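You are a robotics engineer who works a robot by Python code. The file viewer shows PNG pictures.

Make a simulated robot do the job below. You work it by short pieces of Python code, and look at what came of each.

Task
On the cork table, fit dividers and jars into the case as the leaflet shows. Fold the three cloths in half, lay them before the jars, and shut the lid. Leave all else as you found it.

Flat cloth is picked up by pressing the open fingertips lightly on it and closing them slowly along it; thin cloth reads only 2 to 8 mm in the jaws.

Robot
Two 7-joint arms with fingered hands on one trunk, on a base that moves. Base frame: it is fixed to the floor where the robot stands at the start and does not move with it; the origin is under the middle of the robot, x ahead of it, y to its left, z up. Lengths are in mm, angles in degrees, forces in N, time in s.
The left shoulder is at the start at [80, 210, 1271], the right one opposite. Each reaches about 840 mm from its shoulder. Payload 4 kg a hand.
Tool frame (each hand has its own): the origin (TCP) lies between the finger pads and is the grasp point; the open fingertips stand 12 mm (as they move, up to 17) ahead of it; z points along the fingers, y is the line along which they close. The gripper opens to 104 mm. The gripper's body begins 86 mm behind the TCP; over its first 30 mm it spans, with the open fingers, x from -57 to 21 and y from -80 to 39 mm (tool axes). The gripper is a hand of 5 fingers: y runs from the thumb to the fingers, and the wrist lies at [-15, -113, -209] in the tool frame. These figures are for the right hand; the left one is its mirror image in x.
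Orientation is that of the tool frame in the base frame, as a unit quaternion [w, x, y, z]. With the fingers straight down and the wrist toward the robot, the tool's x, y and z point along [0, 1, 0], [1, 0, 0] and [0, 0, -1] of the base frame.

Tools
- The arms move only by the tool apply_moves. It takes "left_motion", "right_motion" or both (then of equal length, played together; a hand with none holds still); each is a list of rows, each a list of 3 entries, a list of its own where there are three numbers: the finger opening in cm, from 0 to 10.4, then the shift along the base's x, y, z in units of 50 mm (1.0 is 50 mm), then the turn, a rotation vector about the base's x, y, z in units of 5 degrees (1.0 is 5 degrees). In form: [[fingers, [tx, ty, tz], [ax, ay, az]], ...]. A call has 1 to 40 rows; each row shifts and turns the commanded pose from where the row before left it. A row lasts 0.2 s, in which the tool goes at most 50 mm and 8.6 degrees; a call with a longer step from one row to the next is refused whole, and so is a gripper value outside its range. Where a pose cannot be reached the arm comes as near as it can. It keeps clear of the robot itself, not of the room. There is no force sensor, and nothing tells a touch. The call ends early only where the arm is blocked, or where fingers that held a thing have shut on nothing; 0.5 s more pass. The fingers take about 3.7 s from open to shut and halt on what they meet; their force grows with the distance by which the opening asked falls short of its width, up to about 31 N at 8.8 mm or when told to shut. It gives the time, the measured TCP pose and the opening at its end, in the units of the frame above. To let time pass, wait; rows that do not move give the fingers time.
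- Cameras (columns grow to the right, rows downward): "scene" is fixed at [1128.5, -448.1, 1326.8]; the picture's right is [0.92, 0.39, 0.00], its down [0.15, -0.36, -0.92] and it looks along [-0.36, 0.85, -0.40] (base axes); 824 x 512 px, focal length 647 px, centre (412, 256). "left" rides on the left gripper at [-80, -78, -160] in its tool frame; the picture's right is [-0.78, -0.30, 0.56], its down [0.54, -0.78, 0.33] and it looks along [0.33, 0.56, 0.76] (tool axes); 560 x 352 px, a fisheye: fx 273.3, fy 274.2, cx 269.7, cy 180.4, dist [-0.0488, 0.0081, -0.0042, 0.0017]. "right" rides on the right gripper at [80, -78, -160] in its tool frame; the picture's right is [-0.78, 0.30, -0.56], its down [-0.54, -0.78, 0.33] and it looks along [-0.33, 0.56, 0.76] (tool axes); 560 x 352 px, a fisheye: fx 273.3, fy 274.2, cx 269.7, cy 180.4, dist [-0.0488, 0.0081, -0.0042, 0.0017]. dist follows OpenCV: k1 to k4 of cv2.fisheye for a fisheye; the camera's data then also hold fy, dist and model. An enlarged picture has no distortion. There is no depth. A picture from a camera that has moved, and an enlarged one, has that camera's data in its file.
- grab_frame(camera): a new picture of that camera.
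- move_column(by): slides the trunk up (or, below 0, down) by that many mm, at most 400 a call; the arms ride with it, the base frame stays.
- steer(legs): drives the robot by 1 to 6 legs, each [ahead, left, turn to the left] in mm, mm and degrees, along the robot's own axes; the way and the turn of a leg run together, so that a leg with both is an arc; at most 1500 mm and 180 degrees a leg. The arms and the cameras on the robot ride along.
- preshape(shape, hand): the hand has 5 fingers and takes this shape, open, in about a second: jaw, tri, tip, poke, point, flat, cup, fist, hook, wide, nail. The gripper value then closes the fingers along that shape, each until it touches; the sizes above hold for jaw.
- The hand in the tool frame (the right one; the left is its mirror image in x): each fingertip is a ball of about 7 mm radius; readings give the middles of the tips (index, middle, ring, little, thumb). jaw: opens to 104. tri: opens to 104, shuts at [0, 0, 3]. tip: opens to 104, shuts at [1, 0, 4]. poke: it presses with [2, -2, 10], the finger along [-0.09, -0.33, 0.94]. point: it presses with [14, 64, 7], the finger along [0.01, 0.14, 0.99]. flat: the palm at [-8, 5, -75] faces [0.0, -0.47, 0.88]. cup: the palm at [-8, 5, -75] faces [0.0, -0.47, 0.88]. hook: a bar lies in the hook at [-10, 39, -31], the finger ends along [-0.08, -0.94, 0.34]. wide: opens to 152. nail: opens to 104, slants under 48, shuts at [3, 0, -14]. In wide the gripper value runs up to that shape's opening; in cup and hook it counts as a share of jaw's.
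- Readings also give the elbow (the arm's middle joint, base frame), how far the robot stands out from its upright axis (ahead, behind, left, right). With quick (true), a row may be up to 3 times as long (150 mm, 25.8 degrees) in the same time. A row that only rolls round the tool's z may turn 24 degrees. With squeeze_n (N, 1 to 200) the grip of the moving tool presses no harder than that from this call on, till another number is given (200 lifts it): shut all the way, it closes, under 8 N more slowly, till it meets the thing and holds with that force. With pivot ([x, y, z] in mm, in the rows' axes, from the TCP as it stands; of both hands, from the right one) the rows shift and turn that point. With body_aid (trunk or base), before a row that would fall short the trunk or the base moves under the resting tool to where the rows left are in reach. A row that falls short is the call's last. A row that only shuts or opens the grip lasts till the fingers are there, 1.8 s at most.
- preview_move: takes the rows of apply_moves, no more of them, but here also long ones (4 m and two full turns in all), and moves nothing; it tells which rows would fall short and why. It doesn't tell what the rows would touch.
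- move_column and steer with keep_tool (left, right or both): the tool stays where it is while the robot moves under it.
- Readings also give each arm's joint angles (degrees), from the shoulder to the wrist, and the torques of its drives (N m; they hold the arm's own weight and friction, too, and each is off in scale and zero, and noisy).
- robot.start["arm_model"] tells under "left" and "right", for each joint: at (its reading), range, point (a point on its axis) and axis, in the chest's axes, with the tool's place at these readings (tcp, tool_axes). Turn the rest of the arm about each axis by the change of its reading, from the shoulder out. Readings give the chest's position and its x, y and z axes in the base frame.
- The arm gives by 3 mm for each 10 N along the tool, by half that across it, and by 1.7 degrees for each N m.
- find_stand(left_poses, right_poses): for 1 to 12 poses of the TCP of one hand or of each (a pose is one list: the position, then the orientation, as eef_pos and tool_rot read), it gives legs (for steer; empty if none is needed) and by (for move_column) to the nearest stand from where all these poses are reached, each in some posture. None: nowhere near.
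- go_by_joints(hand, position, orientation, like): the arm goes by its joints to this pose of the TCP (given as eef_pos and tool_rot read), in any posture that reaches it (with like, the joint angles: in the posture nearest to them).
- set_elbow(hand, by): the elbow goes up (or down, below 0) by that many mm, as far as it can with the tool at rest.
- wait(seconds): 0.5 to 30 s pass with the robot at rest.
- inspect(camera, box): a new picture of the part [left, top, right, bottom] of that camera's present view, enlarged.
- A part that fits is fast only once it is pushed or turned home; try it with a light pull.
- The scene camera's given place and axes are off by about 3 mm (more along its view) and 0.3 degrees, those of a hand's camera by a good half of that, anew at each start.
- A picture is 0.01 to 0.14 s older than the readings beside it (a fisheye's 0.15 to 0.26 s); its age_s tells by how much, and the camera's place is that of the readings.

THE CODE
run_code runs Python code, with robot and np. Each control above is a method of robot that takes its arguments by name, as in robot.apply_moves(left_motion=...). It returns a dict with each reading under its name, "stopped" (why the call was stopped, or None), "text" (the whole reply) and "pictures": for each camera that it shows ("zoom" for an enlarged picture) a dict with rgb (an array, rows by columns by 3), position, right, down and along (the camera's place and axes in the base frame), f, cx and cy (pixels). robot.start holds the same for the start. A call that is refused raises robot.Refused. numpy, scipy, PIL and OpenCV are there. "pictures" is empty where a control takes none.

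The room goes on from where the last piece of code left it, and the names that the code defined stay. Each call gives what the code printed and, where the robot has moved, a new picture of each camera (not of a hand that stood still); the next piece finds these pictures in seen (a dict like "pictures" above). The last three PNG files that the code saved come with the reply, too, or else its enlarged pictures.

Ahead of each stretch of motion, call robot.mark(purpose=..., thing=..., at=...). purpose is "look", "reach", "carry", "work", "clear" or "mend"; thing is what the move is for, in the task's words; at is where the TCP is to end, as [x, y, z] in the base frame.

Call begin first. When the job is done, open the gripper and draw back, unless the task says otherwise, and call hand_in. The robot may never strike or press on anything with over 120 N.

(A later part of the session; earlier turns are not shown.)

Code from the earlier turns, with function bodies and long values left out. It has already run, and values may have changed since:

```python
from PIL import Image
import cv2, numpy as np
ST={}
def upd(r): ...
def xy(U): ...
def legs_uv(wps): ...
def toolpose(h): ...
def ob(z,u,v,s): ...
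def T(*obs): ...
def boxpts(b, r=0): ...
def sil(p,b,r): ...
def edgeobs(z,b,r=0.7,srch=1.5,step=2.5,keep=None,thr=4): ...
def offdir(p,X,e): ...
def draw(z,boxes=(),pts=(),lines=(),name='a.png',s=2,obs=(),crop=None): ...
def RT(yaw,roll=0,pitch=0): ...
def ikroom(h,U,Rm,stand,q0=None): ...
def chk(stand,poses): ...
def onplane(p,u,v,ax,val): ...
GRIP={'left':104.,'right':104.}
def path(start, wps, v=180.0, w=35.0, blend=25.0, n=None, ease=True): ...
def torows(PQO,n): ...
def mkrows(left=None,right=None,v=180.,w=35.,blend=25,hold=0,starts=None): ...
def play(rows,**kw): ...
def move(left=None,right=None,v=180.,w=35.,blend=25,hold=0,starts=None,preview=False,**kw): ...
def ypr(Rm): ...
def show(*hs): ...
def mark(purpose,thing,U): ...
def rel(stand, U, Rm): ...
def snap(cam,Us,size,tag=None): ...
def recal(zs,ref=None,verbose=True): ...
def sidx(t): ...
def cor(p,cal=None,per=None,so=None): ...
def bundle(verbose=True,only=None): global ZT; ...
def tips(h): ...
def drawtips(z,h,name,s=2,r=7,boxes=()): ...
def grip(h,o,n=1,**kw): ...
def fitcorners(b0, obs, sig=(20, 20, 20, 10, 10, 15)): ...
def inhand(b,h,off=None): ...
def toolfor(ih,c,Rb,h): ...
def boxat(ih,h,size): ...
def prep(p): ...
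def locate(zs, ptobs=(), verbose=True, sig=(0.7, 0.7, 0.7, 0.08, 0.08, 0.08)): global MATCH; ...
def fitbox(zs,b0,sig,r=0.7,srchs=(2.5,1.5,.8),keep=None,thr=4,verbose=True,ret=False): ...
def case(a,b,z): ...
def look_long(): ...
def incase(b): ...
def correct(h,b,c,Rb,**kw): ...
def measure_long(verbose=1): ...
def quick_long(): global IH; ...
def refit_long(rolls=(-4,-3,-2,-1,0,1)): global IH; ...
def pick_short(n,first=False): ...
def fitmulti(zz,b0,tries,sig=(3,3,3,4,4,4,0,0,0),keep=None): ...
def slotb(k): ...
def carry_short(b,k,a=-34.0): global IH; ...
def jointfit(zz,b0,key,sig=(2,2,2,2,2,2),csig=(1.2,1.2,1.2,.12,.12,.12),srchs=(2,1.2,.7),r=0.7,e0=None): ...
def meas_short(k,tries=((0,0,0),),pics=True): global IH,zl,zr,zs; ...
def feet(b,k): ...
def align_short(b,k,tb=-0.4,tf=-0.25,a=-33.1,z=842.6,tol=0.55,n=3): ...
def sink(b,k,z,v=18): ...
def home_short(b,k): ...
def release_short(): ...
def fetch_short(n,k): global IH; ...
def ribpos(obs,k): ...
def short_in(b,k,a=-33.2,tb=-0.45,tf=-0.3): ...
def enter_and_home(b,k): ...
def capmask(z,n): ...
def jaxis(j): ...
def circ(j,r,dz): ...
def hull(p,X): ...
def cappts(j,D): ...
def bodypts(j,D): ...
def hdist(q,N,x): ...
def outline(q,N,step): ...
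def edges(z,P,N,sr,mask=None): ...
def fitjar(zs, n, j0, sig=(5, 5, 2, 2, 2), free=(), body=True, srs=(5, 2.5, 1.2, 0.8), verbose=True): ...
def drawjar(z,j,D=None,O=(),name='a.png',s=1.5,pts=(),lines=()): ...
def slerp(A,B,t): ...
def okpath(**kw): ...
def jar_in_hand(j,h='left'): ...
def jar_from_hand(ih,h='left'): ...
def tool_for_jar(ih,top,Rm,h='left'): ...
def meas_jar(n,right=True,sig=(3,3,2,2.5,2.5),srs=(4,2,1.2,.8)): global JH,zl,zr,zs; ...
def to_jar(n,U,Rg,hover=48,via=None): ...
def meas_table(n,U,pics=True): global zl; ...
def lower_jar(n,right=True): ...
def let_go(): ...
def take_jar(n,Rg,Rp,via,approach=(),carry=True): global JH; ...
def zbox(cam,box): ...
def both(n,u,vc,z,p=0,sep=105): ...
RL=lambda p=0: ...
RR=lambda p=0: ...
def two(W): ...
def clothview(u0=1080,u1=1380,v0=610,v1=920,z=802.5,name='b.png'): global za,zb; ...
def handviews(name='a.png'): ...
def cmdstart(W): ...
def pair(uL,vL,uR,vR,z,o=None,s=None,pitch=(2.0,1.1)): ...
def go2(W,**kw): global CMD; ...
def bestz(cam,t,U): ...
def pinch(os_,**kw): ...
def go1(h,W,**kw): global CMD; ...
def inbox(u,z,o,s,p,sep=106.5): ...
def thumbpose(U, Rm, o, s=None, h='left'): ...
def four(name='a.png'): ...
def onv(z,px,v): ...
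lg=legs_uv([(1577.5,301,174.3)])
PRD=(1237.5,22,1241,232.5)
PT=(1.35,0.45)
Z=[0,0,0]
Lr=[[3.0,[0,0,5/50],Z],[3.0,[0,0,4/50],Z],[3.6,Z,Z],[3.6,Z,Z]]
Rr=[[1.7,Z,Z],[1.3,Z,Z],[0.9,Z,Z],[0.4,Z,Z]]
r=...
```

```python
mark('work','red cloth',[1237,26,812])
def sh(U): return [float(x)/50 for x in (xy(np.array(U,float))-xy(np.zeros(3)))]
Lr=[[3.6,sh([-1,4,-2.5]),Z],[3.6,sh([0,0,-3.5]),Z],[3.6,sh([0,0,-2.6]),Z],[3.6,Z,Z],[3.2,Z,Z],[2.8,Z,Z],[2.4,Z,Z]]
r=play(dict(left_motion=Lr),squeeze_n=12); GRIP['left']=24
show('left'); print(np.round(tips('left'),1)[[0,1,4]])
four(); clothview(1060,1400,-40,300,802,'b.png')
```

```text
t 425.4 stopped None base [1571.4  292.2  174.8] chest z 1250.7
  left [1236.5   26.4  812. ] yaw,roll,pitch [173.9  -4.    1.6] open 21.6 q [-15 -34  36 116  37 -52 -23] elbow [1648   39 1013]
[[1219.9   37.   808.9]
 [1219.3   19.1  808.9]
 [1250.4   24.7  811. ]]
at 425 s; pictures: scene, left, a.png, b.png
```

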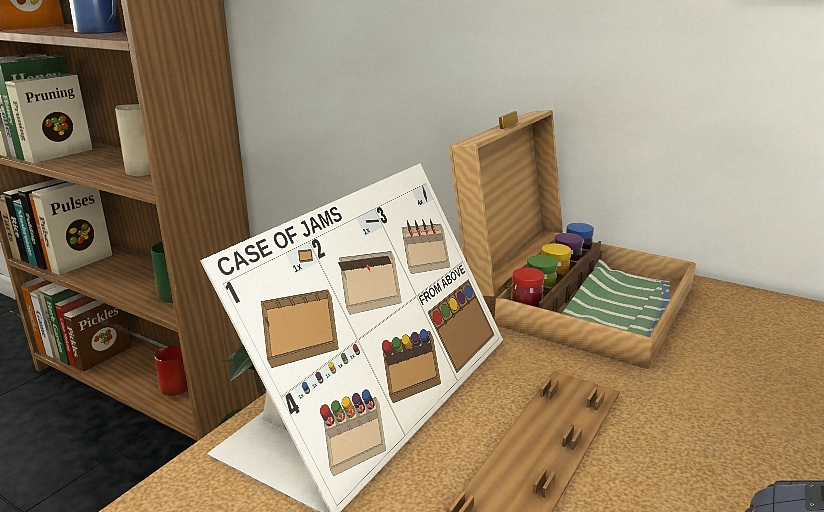

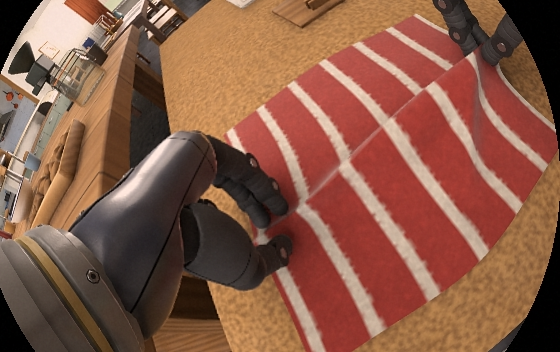

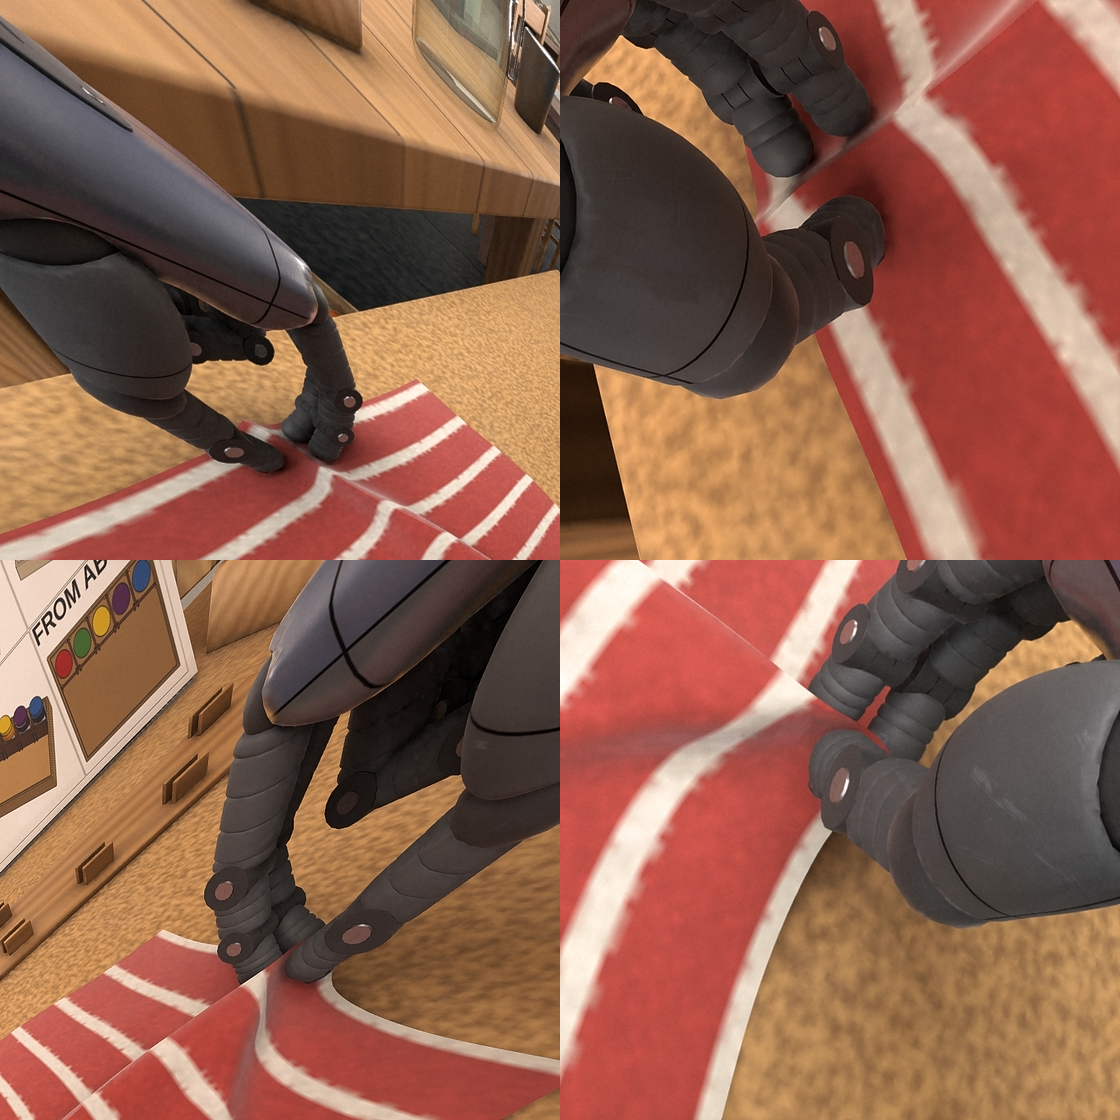

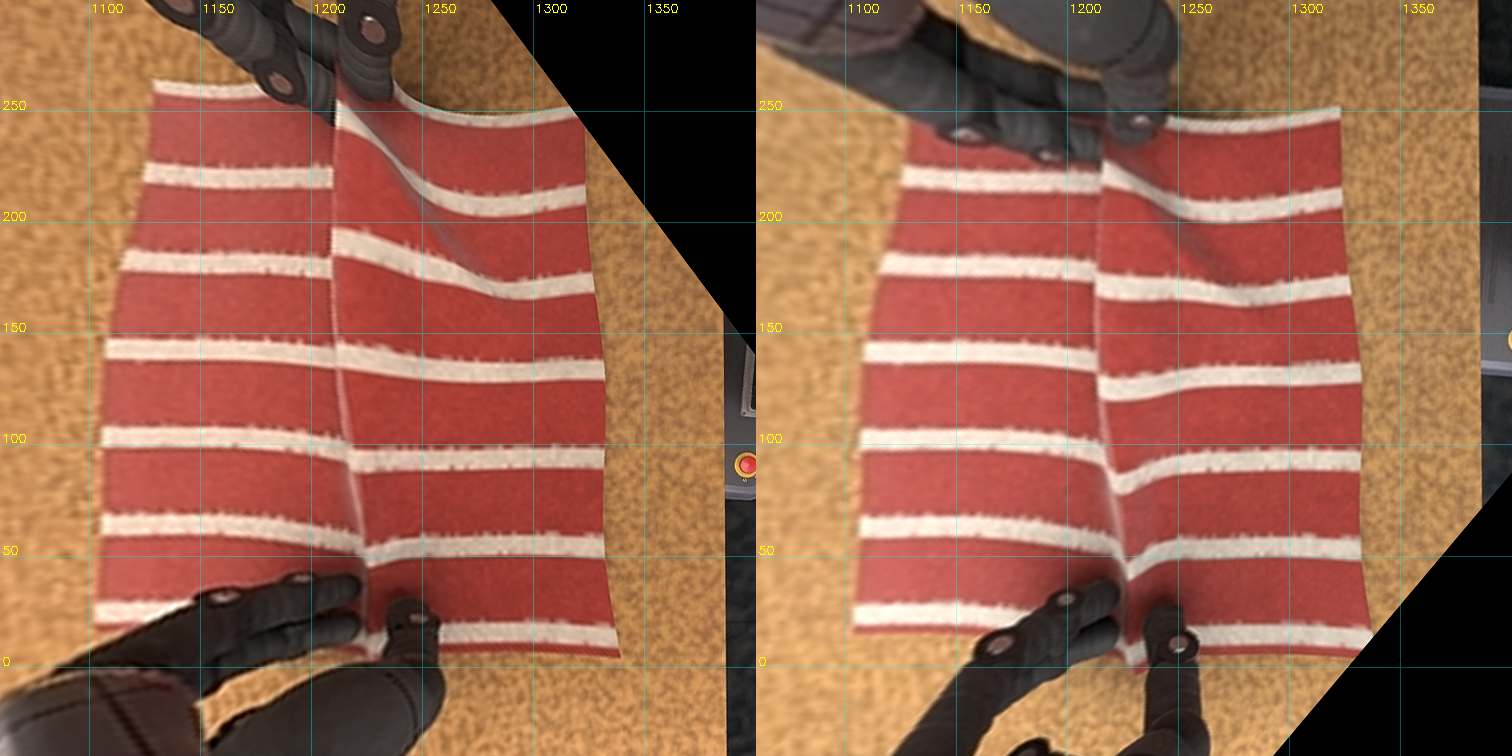

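```python
r=play(dict(left_motion=[[o/10,Z,Z] for o in (19,15,11,4)]),squeeze_n=12); GRIP['left']=4
show('left')
if not r['stopped'] and 7.5<ST['left_opening']<13:
    GRIP.update(left=0,right=0)
    pl,Rl=toolpose('left'); pr,Rr=toolpose('right')
    CMD=((pl+[0.6,0,-2.4],Rl,0),(pr+[0,0,0],Rr,0))
    mark('work','red cloth',[1236,234,942])
    W=[pair(1236.5,26,1240,232.5,(826,842),0,35,PT),pair(1236.5,25,1238.5,233.5,(862,866),0,50,PT),pair(1236,24.5,1237,234,915,0,60,PT),pair(1236,24.5,1236,234,942,0,60,PT)]
    r=go2(W,blend=10,squeeze_n=12)
    show()
za=zbox('left',[230,0,560,352]); zb=zbox('right',[0,0,330,352])
Image.fromarray(np.hstack([za['rgb'],zb['rgb']])).save('b.png')
four()
```

```text
t 427.2 stopped None base [1571.4  292.2  174.8] chest z 1250.6
  left [1236.3   26.6  811.5] yaw,roll,pitch [173.9  -4.    1.7] open 10.9 q [-15 -34  36 116  38 -52 -23] elbow [1648   39 1013]
t 430.4 stopped None base [1571.4  292.2  174.8] chest z 1250.6
  left [1237.7   23.3  942.6] yaw,roll,pitch [173.9  -4.1   1.4] open 8.8 q [-22 -22  59 135  40 -86 -18] elbow [1591   51  977]
  right [1236.9  233.   941.8] yaw,roll,pitch [184.    1.8   0.6] open 6.7 q [ -43   17  -22  110  -24 -101   47] elbow [1452  473  958]
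at 431 s; pictures: scene, right, left, b.png, a.png
```

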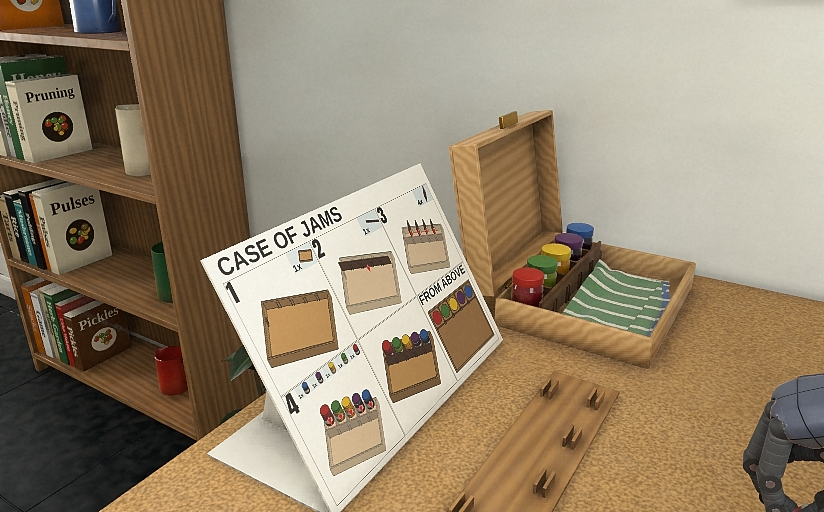

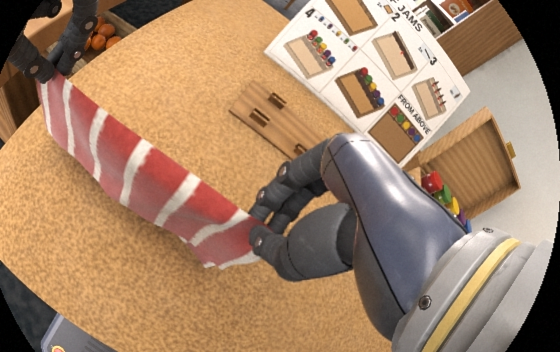

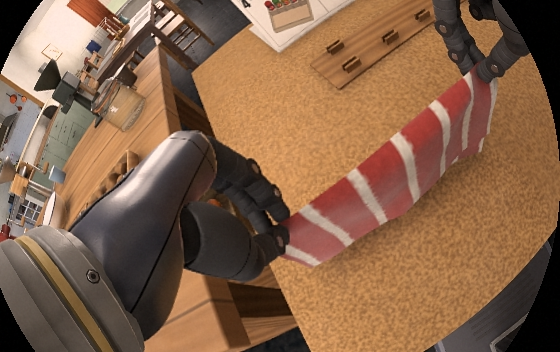

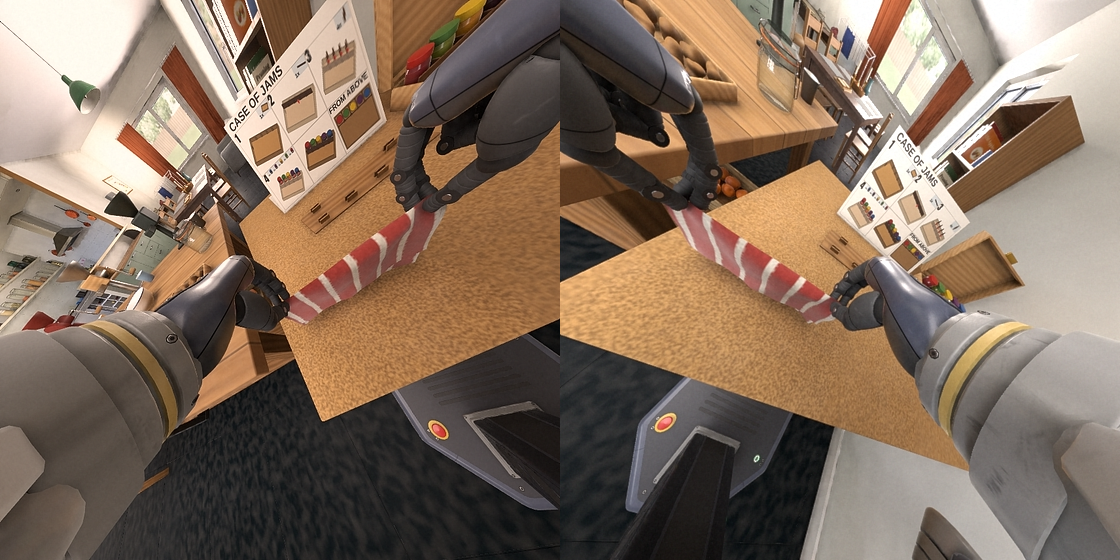

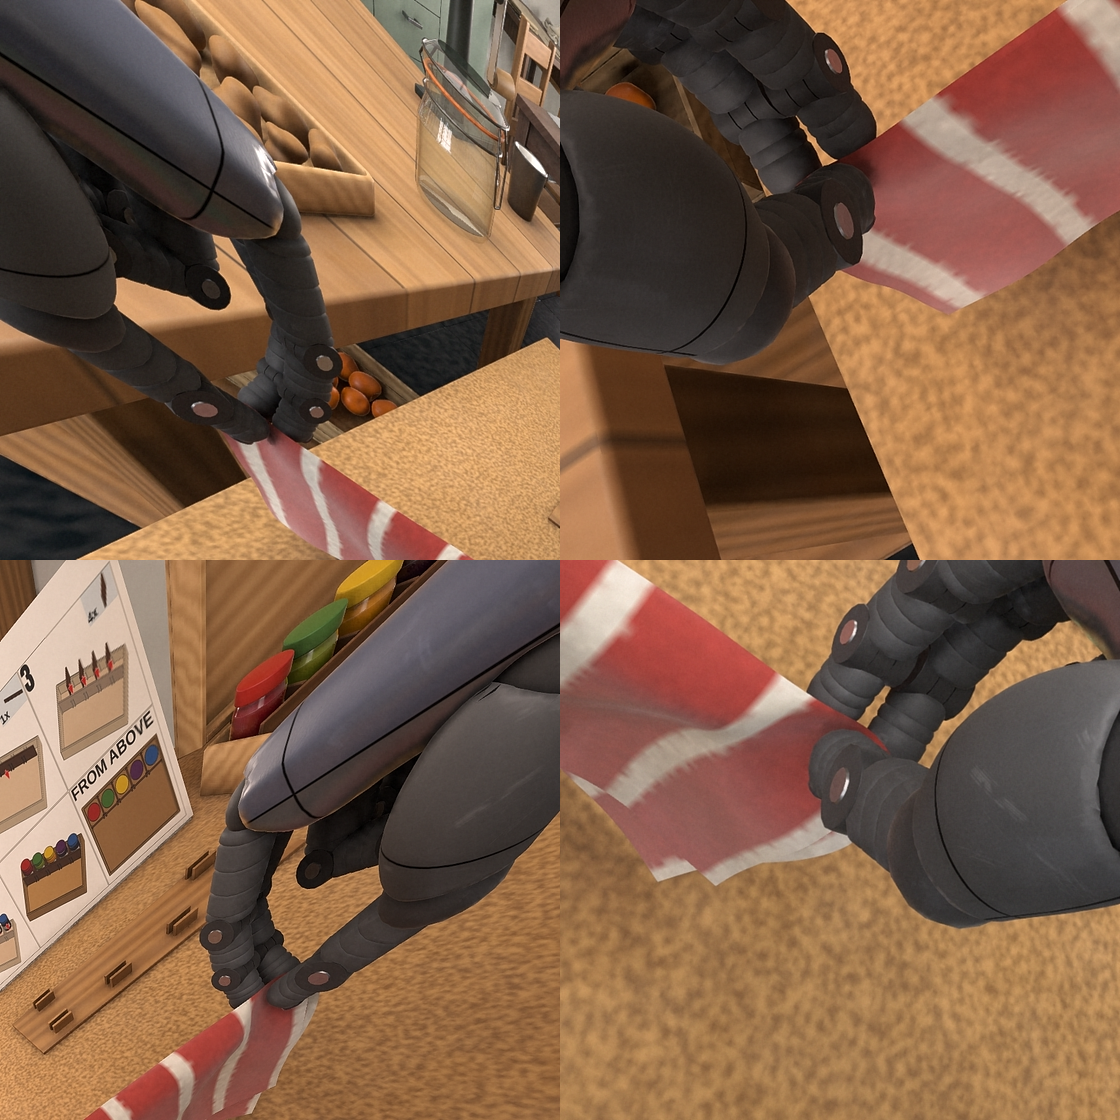

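```python
def lidpt(th,a,b,v=759.):
    t=np.radians(th); return np.array([799+a*np.cos(t)-b*np.sin(t),v,850.5+a*np.sin(t)+b*np.cos(t)])
poses=[]
for n,w in (('1115',inbox(1115,944,0,1,1)),('1040',inbox(1040,940,0,1,2)),('950',inbox(950,885,0,1,13)),('912',inbox(912,850,0,1,22))):
    poses+= [(n,'left',w[0][0],w[0][1]),(n,'right',w[1][0],w[1][1])]
for th,p in ((100,0),(75,12),(50,28),(25,43),(0,55)):
    poses.append((f'lid{th}','right',lidpt(th,258,22),RT(180,0,p)))
poses.append(('above','right',lidpt(100,290,22),RT(180,0,0)))
for st in ((1480,618,175,1250),(1480,618,175,1320),(1510,618,175,1250)):
    chk(st,poses)
print([ (j['range']) for j in robot.start['arm_model']['right']['joints']] if 'joints' in robot.start['arm_model']['right'] else robot.start['arm_model']['right'])
```

```text
stand (1480, 618, 175, 1250)
  1115     left   [-29   9 -19 119 -22 -97  40] err 0.0 0.0 elbow [1357  427  951] wrist [1230  614 1150]
  1115     right  [  6  -1   7 129  15 -93 -16] err 0.0 0.0 elbow [1443  829  950] wrist [1230  899 1151]
  1040     left   [-25  16 -12 109 -16 -90  33] err 0.0 0.0 elbow [1325  447  957] wrist [1159  613 1144]
  1040     right  [  6  11   3 115  12 -89 -13] err 0.0 0.0 elbow [1383  842  952] wrist [1159  899 1144]
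  950      left   [-21  15 -10  92 -20 -62  34] err 0.0 0.0 elbow [1330  440  956] wrist [1105  609 1062]
  950      right  [  5  12   1  96  15 -60 -17] err 0.0 0.0 elbow [1379  843  952] wrist [1106  901 1063]
  912      left   [-22  13  -8  82 -30 -43  42] err 0.0 0.0 elbow [1337  438  954] wrist [1093  606 1000]
  912      right  [  7  11   0  85  23 -40 -25] err 0.0 0.0 elbow [1384  843  952] wrist [1093  902 1001]
  lid100   right  [-11  85  -2  22  -2 -70   7] err 0.1 0.0 elbow [1125  807 1204] wrist [ 846  774 1310]
  lid75    right  [-11  54  -3  82  -5 -87   7] err 0.0 0.0 elbow [1191  811 1058] wrist [ 999  774 1286]
  lid50    right  [-13  21  -6 115 -12 -73  11] err 0.0 0.0 elbow [1332  826  963] wrist [1146  774 1194]
  lid25    right  [  8 -19 -25 120 -31 -24  23] err 0.0 0.0 elbow [1535  818  972] wrist [1249  774 1055]
  lid0     right  [ 10 -29 -20  95   4  25 -13] err 0.0 0.0 elbow [1577  799  996] wrist [1293  774  900]
  above    right  [-11  92  -2  14  -2 -69   7] err 0.1 0.0 elbow [1122  806 1241] wrist [ 841  774 1341]
stand (1480, 618, 175, 1320)
  1115     left   [-23   0 -24 112 -24 -82  44] err 0.0 0.0 elbow [1398  401 1021] wrist [1230  614 1150]
  1115     right  [  3 -11   9 121  16 -75 -19] err 0.0 0.0 elbow [1494  822 1028] wrist [1230  899 1151]
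  1040     left   [-23   9 -15 102 -18 -76  37] err 0.0 0.0 elbow [1358  425 1021] wrist [1159  613 1144]
  1040     right  [  5   3   4 108  13 -74 -17] err 0.0 0.0 elbow [1424  834 1019] wrist [1159  899 1144]
  950      left   [-21  12 -10  82 -24 -50  40] err 0.0 0.0 elbow [1345  433 1023] wrist [1105  609 1062]
  950      right  [  5   8   1  86  18 -47 -22] err 0.0 0.0 elbow [1397  840 1020] wrist [1106  901 1063]
  912      left   [-23  13  -6  69 -40 -32  55] err 0.0 0.0 elbow [1341  438 1024] wrist [1092  606 1000]
  912      right  [  8  10  -2  72  32 -28 -36] err 0.0 0.0 elbow [1388  844 1021] wrist [1093  902 1001]
  lid100   right  [-11  77  -2  24  -2 -64   7] err 0.1 0.0 elbow [1135  808 1233] wrist [ 846  774 1310]
  lid75    right  [-11  45  -3  82  -5 -78   8] err 0.0 0.0 elbow [1225  815 1093] wrist [ 999  774 1286]
  lid50    right  [-11  11  -7 111 -14 -58  14] err 0.0 0.0 elbow [1385  834 1021] wrist [1146  774 1194]
  lid25    right  [ 27 -26 -33 108 -13  -6  -1] err 0.0 0.0 elbow [1550  769 1057] wrist [1249  774 1055]
  lid0     right  [  8 -23 -19  77   7  37 -13] err 0.0 0.0 elbow [1551  812 1050] wrist [1293  774  900]
  above    right  [-11  82  -2  20  -2 -65   7] err 0.1 0.0 elbow [1128  807 1260] wrist [ 841  774 1341]
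stand (1510, 618, 175, 1250)
  1115     left   [-27  12 -16 115 -19 -95  37] err 0.0 0.0 elbow [1373  437  953] wrist [1230  614 1150]
  1115     right  [  6   5   5 123  13 -92 -15] err 0.0 0.0 elbow [1444  835  949] wrist [1230  899 1151]
  1040     left   [-24  20 -10 104 -14 -88  31] err 0.0 0.0 elbow [1339  455  962] wrist [1159  613 1144]
  1040     right  [  6  16   2 109  11 -88 -12] err 0.0 0.0 elbow [1387  847  956] wrist [1159  899 1144]
  950      left   [-21  19  -7  86 -18 -60  32] err 0.0 0.0 elbow [1340  451  961] wrist [1105  609 1062]
  950      right  [  5  17   0  89  15 -59 -16] err 0.0 0.0 elbow [1382  848  957] wrist [1106  901 1063]
  912      left   [-22  18  -5  76 -28 -41  39] err 0.0 0.0 elbow [1346  450  959] wrist [1093  606 1000]
  912      right  [  7  16  -2  78  23 -39 -24] err 0.0 0.0 elbow [1386  850  957] wrist [1093  902 1001]
  lid100   right  [-11  93  -2   4  -2 -59   7] err 6.0 1.9 elbow [1152  807 1247] wrist [ 859  775 1306]
  lid75    right  [-11  58  -3  73  -4 -83   7] err 0.0 0.0 elbow [1209  810 1074] wrist [ 999  774 1286]
  lid50    right  [-12  25  -5 109 -11 -70  11] err 0.0 0.0 elbow [1341  823  970] wrist [1146  774 1194]
  lid25    right  [ -1 -11 -18 115 -32 -28  28] err 0.0 0.0 elbow [1527  837  959] wrist [1249  774 1055]
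  lid0     right  [ 13 -23 -23  92   6  22 -15] err 0.0 0.0 elbow [1582  801  981] wrist [1293  774  900]
  above    right  [-11  96  -2   4  -2 -60   7] err 10.1 3.2 elbow [1152  807 1262] wrist [ 862  776 1333]
{'at': [-68.47, 55.55, 35.53, 92.79, -50.72, -97.98, 10.34], 'range': [[-107.0, 107.0], [-66.0, 124.0], [-147.0, 147.0], [2.0, 147.0], [-164.0, 164.0], [-115.0, 115.0], [-172.0, 172.0]], 'point': [[77.7, -212.5, 69.8], [77.8, -212.4, -0.2], [105.1, -143.3, -50.9], [154.7, 13.8, -182.7], [214.4, 15.1, -105.0], [355.8, 51.1, 37.7], [398.0, 51.1, -18.1]], 'axis': [[0.0017, 0.0019, -1.0], [0.9303, -0.3669, 0.0009], [0.3035, 0.7681, -0.5638], [0.6373, -0.6035, -0.4792], [0.6927, 0.1762, 0.6993], [0.1422, -0.984, 0.1072], [0.6041, 0.0005, -0.7969]], 'slides': [False, False, False, False, False, False, False], 'tcp': [469.8, 66.3, -171.2], 'tool_axes': [[0.0009, 1.0, 0.0013], [1.0, -0.0009, 0.0028], [0.0028, 0.0013, -1.0]]}
at 431 s; pictures: none, as the robot has not moved
```

```python
chk((1462,595,175,1250),poses)
mark('carry','red cloth',[1115,868,944])
r=upd(robot.steer(legs=legs_uv([(1464,595,175)]))); show()
if not r['stopped']:
    CMD=((*toolpose('left'),0),(*toolpose('right'),0))
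    S=np.linalg.norm(CMD[0][0]-CMD[1][0])/2; print('half sep',S)
    S=105.0
    W=[inbox(1115,946,0,130,(1.35,0.8),S)]
    rows,_=mkrows(**two(W),blend=60,starts=cmdstart(CMD))
    pv=robot.preview_move(**{k:x[:40] for k,x in rows.items()}); print(len(rows['left_motion']),pv['text'][:300])
    if 'every row' in pv['text']:
        r=go2(W,blend=60,hold=1); show()
        zs=zbox('scene',[640,170,824,380]); Image.fromarray(zs['rgb']).save('a.png')
        clothview(850,1070,590,930,817,'b.png')
```

```text
stand (1462, 595, 175, 1250)
  1115     left   [ -34   11  -21  117  -24 -100   46] err 0.0 0.0 elbow [1332  412  952] wrist [1230  614 1150]
  1115     right  [ 10  -2  11 130  20 -94 -22] err 0.0 0.0 elbow [1432  801  951] wrist [1230  899 1151]
  1040     left   [-29  17 -14 108 -19 -92  38] err 0.0 0.0 elbow [1307  429  958] wrist [1159  613 1144]
  1040     right  [  9   9   5 117  15 -90 -18] err 0.0 0.0 elbow [1374  818  951] wrist [1159  899 1144]
  950      left   [-25  15 -12  92 -24 -64  39] err 0.0 0.0 elbow [1313  420  956] wrist [1105  609 1062]
  950      right  [  8  10   4  98  19 -62 -23] err 0.0 0.0 elbow [1372  819  951] wrist [1106  901 1063]
  912      left   [-24  13 -10  82 -34 -46  48] err 0.0 0.0 elbow [1321  416  954] wrist [1093  606 1000]
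  912      right  [  9   9   3  87  28 -43 -32] err 0.0 0.0 elbow [1377  818  950] wrist [1093  902 1001]
  lid100   right  [ -9  79  -2  34  -1 -76   4] err 0.0 0.0 elbow [1113  796 1173] wrist [ 846  774 1310]
  lid75    right  [ -9  52  -2  87  -3 -90   5] err 0.0 0.0 elbow [1181  799 1048] wrist [ 999  774 1286]
  lid50    right  [ -9  18  -5 120  -8 -73   7] err 0.0 0.0 elbow [1330  809  958] wrist [1146  774 1194]
  lid25    right  [  8 -24 -19 123 -17 -20   9] err 0.0 0.0 elbow [1541  788  984] wrist [1249  774 1055]
  lid0     right  [  4 -32 -12  97   1  26  -7] err 0.0 0.0 elbow [1575  789 1004] wrist [1293  774  900]
  above    right  [ -9  85  -1  29  -1 -77   4] err 0.0 0.0 elbow [1107  795 1203] wrist [ 840  774 1341]
t 433.8 stopped None base [1462.3  600.2  175.2] chest z 1250.6
  left [1132.6  329.8  942.5] yaw,roll,pitch [174.3  -3.9   1.1] open 8.8 q [-22 -22  59 135  40 -87 -18] elbow [1485  359  977]
  right [1130.3  539.6  941.9] yaw,roll,pitch [184.5   1.8   0.6] open 6.7 q [ -43   17  -22  110  -24 -101   47] elbow [1344  780  958]
half sep 104.89538836383608
16 every row is in reach
left fingertips at the last pose, as now bent (base frame): [[1206.0, 464.0, 944.0], [1202.0, 447.0, 943.0], [1213.0, 423.0, 1009.0], [1210.0, 411.0, 1013.0], [1219.0, 453.0, 945.0]]
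right fingertips at the last pose, as now bent (base frame): [[1238.0, 653.0, 943.0], [1242.0, 
t 438.3 stopped None base [1462.3  600.3  175.2] chest z 1250.6
  left [1117.1  657.3  946.1] yaw,roll,pitch [173.9  -4.2   1.3] open 8.8 q [-50   9  -3 118 -27 -98  42] elbow [1350  422  951]
  right [1115.4  866.8  945.6] yaw,roll,pitch [184.2   1.9   0.5] open 6.7 q [  0  -3  19 131  19 -94 -20] elbow [1434  808  952]
at 439 s; pictures: scene, right, left, a.png, b.png
```

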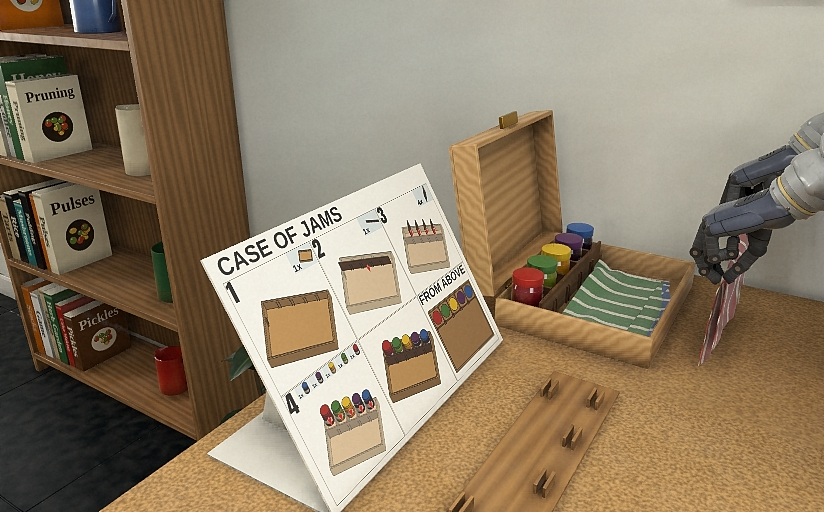

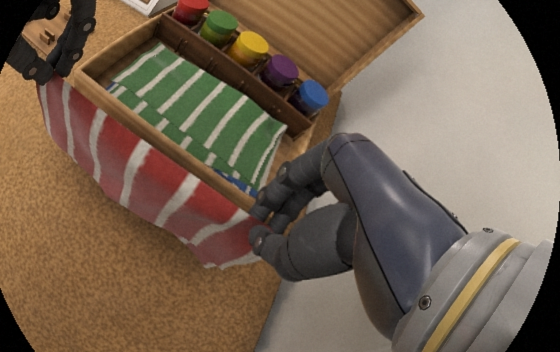

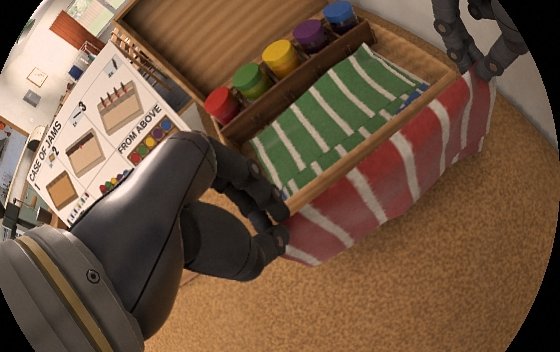

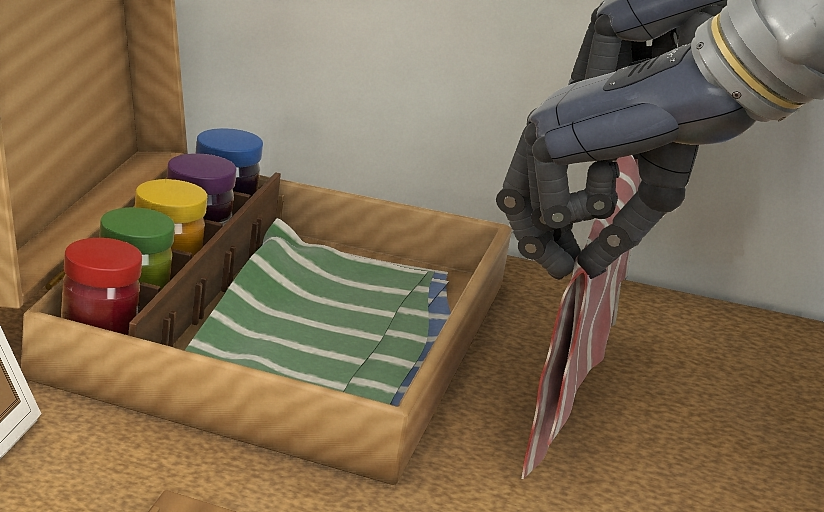

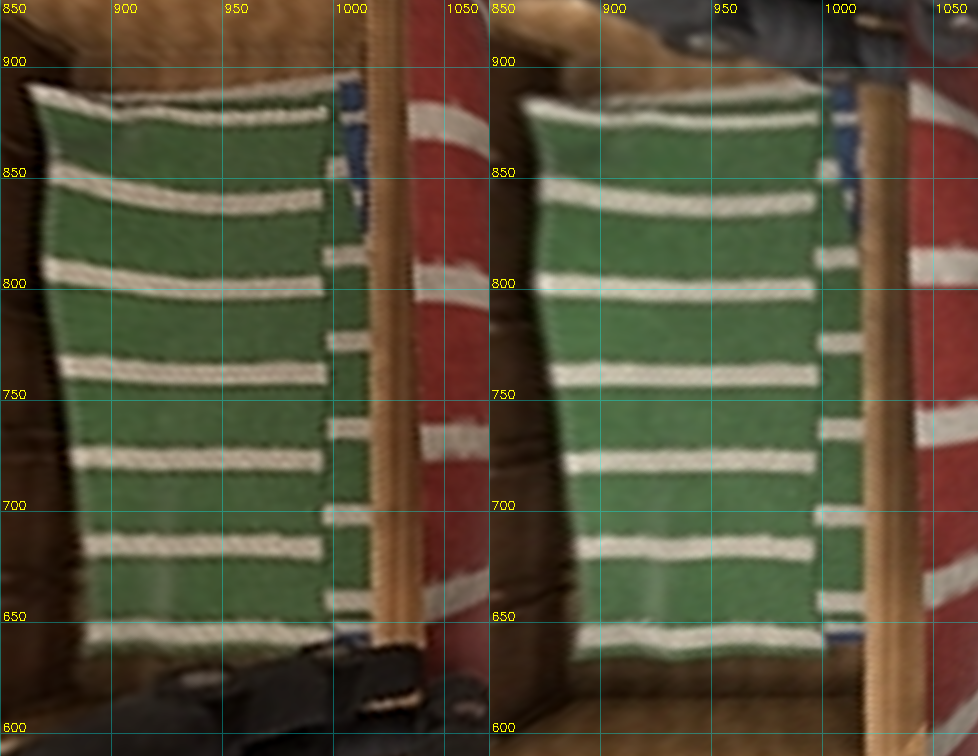

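```python
q5=zbox('scene',[680,255,770,375]); Image.fromarray(q5['rgb']).save('c.png')
W=[inbox(1040,942,0,90,2,S),inbox(990,916,0,70,7,S),inbox(950,882,0,55,13,S),inbox(927,860,0,40,18,S),inbox(913,849,0,30,22,S)]
rows,_=mkrows(**two(W),blend=15,starts=cmdstart(CMD))
pv=robot.preview_move(**{k:x[:40] for k,x in rows.items()}); print(len(rows['left_motion']),pv['text'][:100])
if 'every row' in pv['text']:
    mark('carry','red cloth',[913,866,849])
    r=go2(W,blend=15)
    show()
    zs=zbox('scene',[540,200,740,360]); Image.fromarray(zs['rgb']).save('a.png')
    clothview(850,1070,590,930,821,'b.png')
```

```text
21 every row is in reach
left fingertips at the last pose, as now bent (base frame): [[1007.0, 497.0, 8
t 443.2 stopped None base [1462.3  600.2  175.2] chest z 1250.6
  left [916.3 655.3 849.2] yaw,roll,pitch [173.9  -4.   22. ] open 8.8 q [-35  12   4  83 -35 -44  45] elbow [1335  428  953]
  right [913.9 865.3 849.4] yaw,roll,pitch [184.1   2.   22. ] open 6.7 q [ -3   8  15  88  28 -43 -33] elbow [1381  813  951]
at 443 s; pictures: scene, right, left, c.png, a.png, b.png
```

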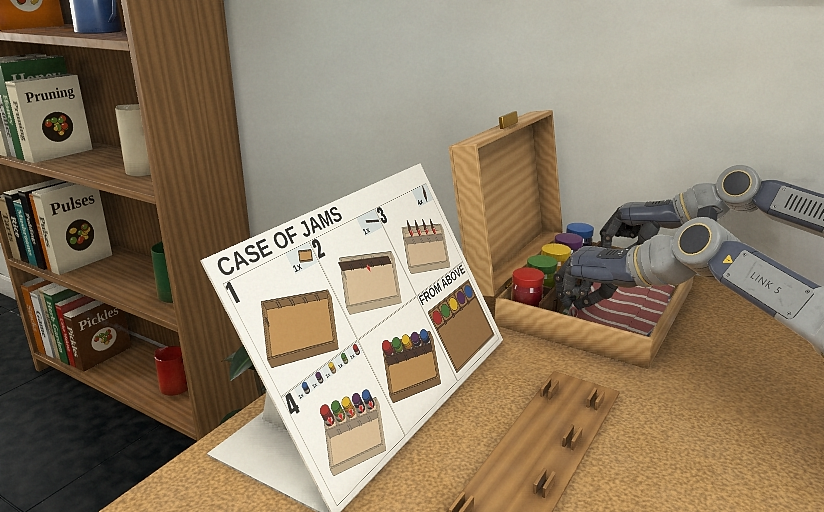

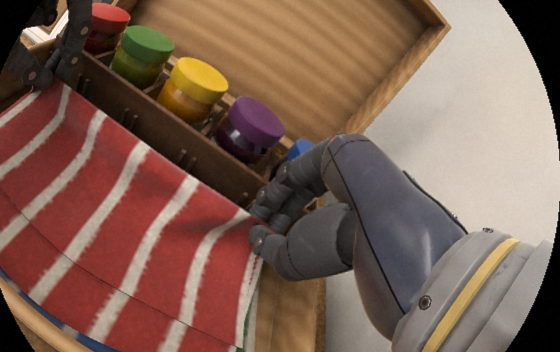

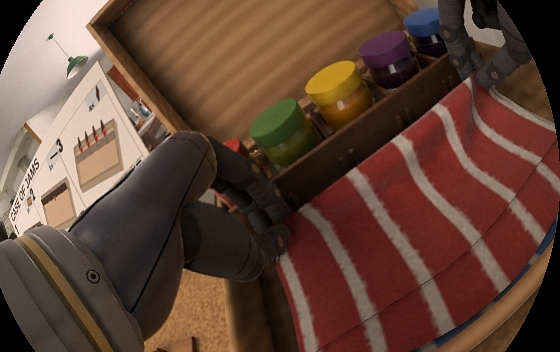

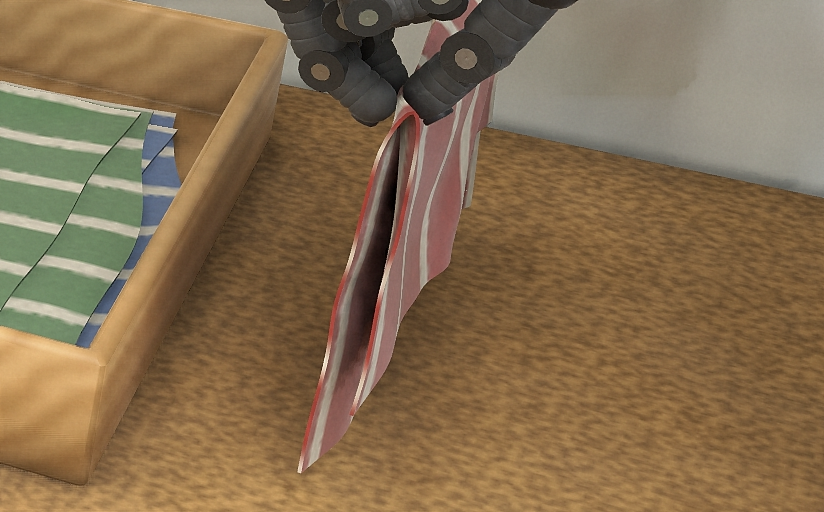

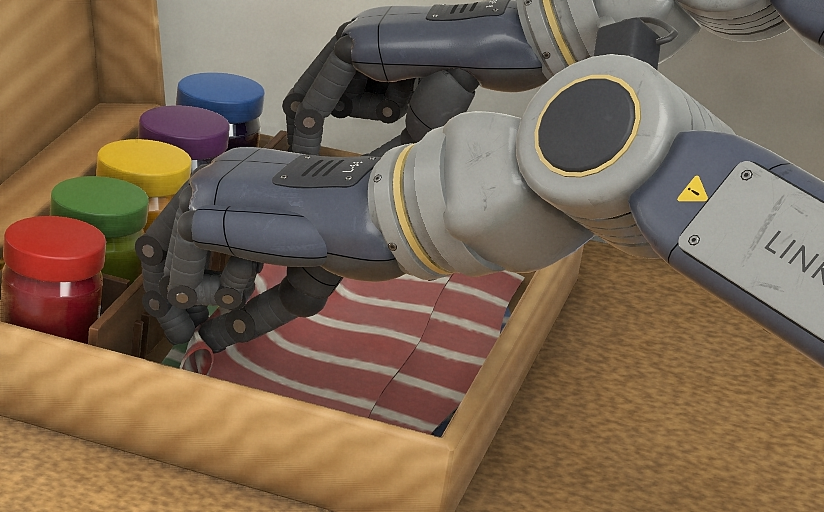

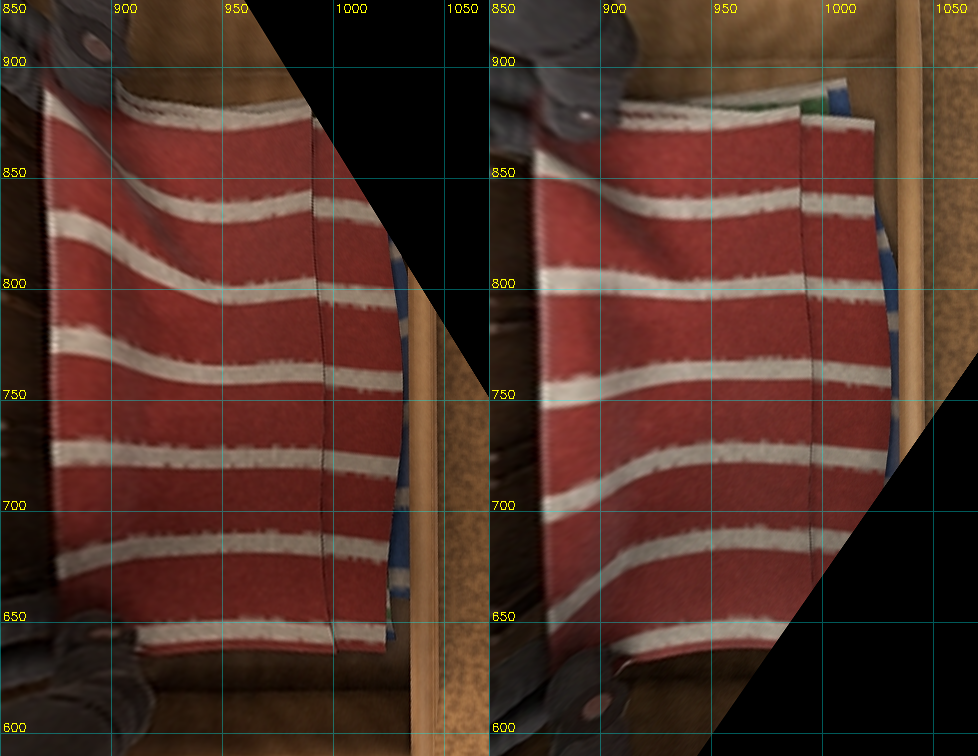

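```python
W=[inbox(930,872,0,60,18,S),inbox(955,903,0,70,12,S),inbox(980,925,0,70,6,S),inbox(998,936,0,60,3,S),inbox(1026,938,0,45,1,S)]
rows,_=mkrows(**two(W),blend=15,starts=cmdstart(CMD))
pv=robot.preview_move(**{k:x[:40] for k,x in rows.items()}); print(len(rows['left_motion']),pv['text'][:100])
if 'every row' in pv['text']:
    mark('mend','red cloth',[1026,866,938])
    r=go2(W,blend=15)
    show()
    zs=zbox('scene',[590,235,730,365]); Image.fromarray(zs['rgb']).save('a.png')
    za=zbox('left',[230,0,560,352]); zb=zbox('right',[0,0,330,352])
    Image.fromarray(np.hstack([za['rgb'],zb['rgb']])).save('b.png')
```

```text
14 every row is in reach
left fingertips at the last pose, as now bent (base frame): [[1120.0, 478.0, 9
t 446.4 stopped None base [1462.3  600.2  175.2] chest z 1250.7
  left [1029.2  656.4  938.7] yaw,roll,pitch [174.   -3.9   1.4] open 8.8 q [-43  18   4 106 -21 -90  32] elbow [1320  454  959]
  right [1026.4  866.3  938.5] yaw,roll,pitch [184.1   1.9   1.1] open 6.7 q [ -1  12  15 115  12 -91 -18] elbow [1360  815  953]
at 447 s; pictures: scene, right, left, a.png, b.png
```

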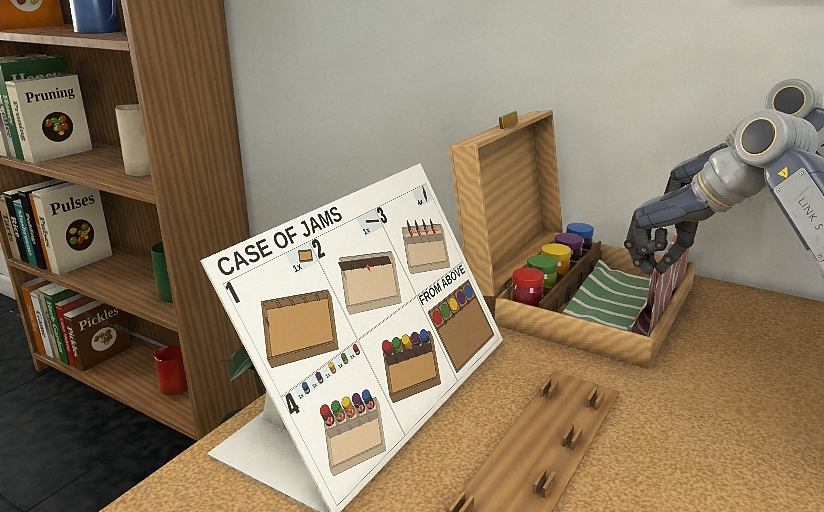

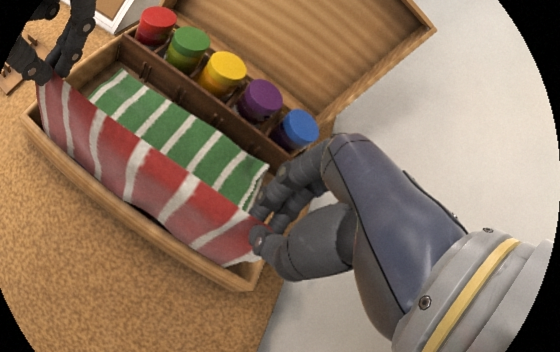

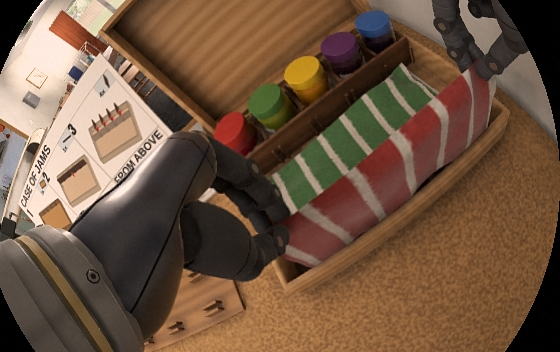

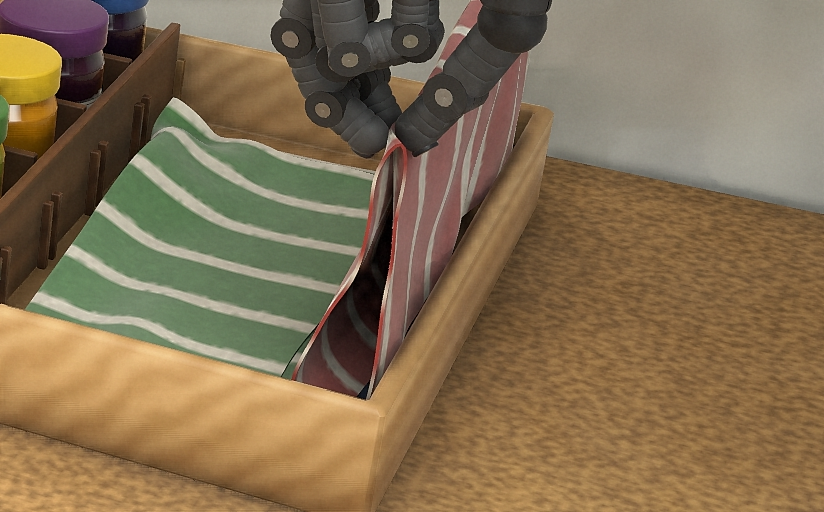

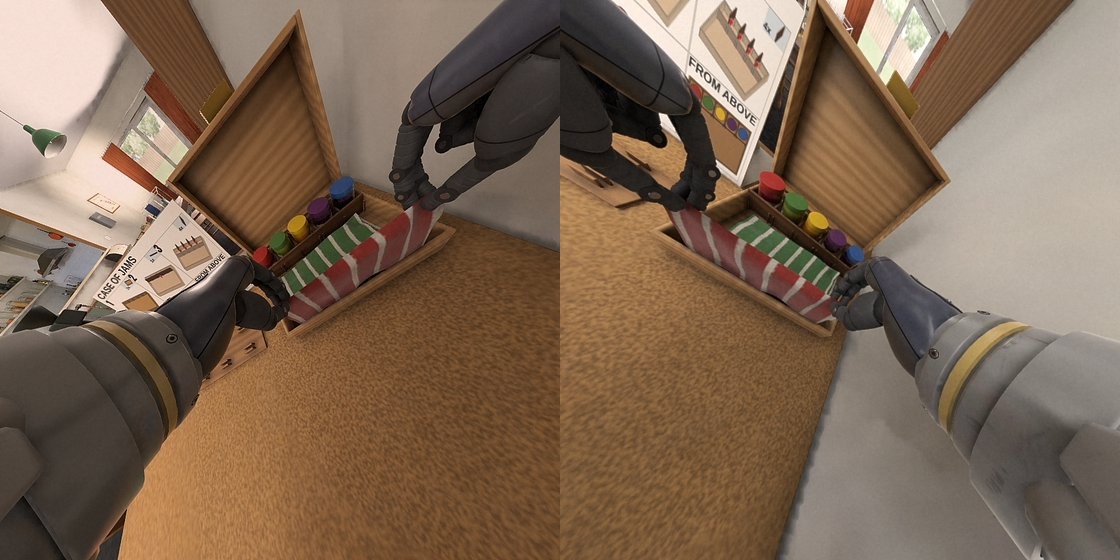

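```python
W=[inbox(1022,926,0,40,1.5,S),inbox(1006,911,0,50,3,S),inbox(982,894,0,55,5,S),inbox(958,876,0,50,7,S),inbox(937,859,0,40,9,S),inbox(925,849,0,30,11,S)]
mark('carry','red cloth',[925,866,849])
r=go2(W,blend=12)
show()
zs=zbox('scene',[540,200,740,360]); Image.fromarray(zs['rgb']).save('a.png')
clothview(850,1070,590,930,821,'b.png')
```

```text
t 450.4 stopped None base [1462.3  600.2  175.2] chest z 1250.7
  left [927.7 655.1 849.2] yaw,roll,pitch [173.8  -4.   10.8] open 8.8 q [-36  17   6  84 -23 -57  34] elbow [1318  446  958]
  right [925.6 864.9 849.1] yaw,roll,pitch [184.    2.1  10.9] open 6.7 q [ -3  13  14  89  17 -57 -24] elbow [1355  815  954]
at 450 s; pictures: scene, right, left, a.png, b.png
```

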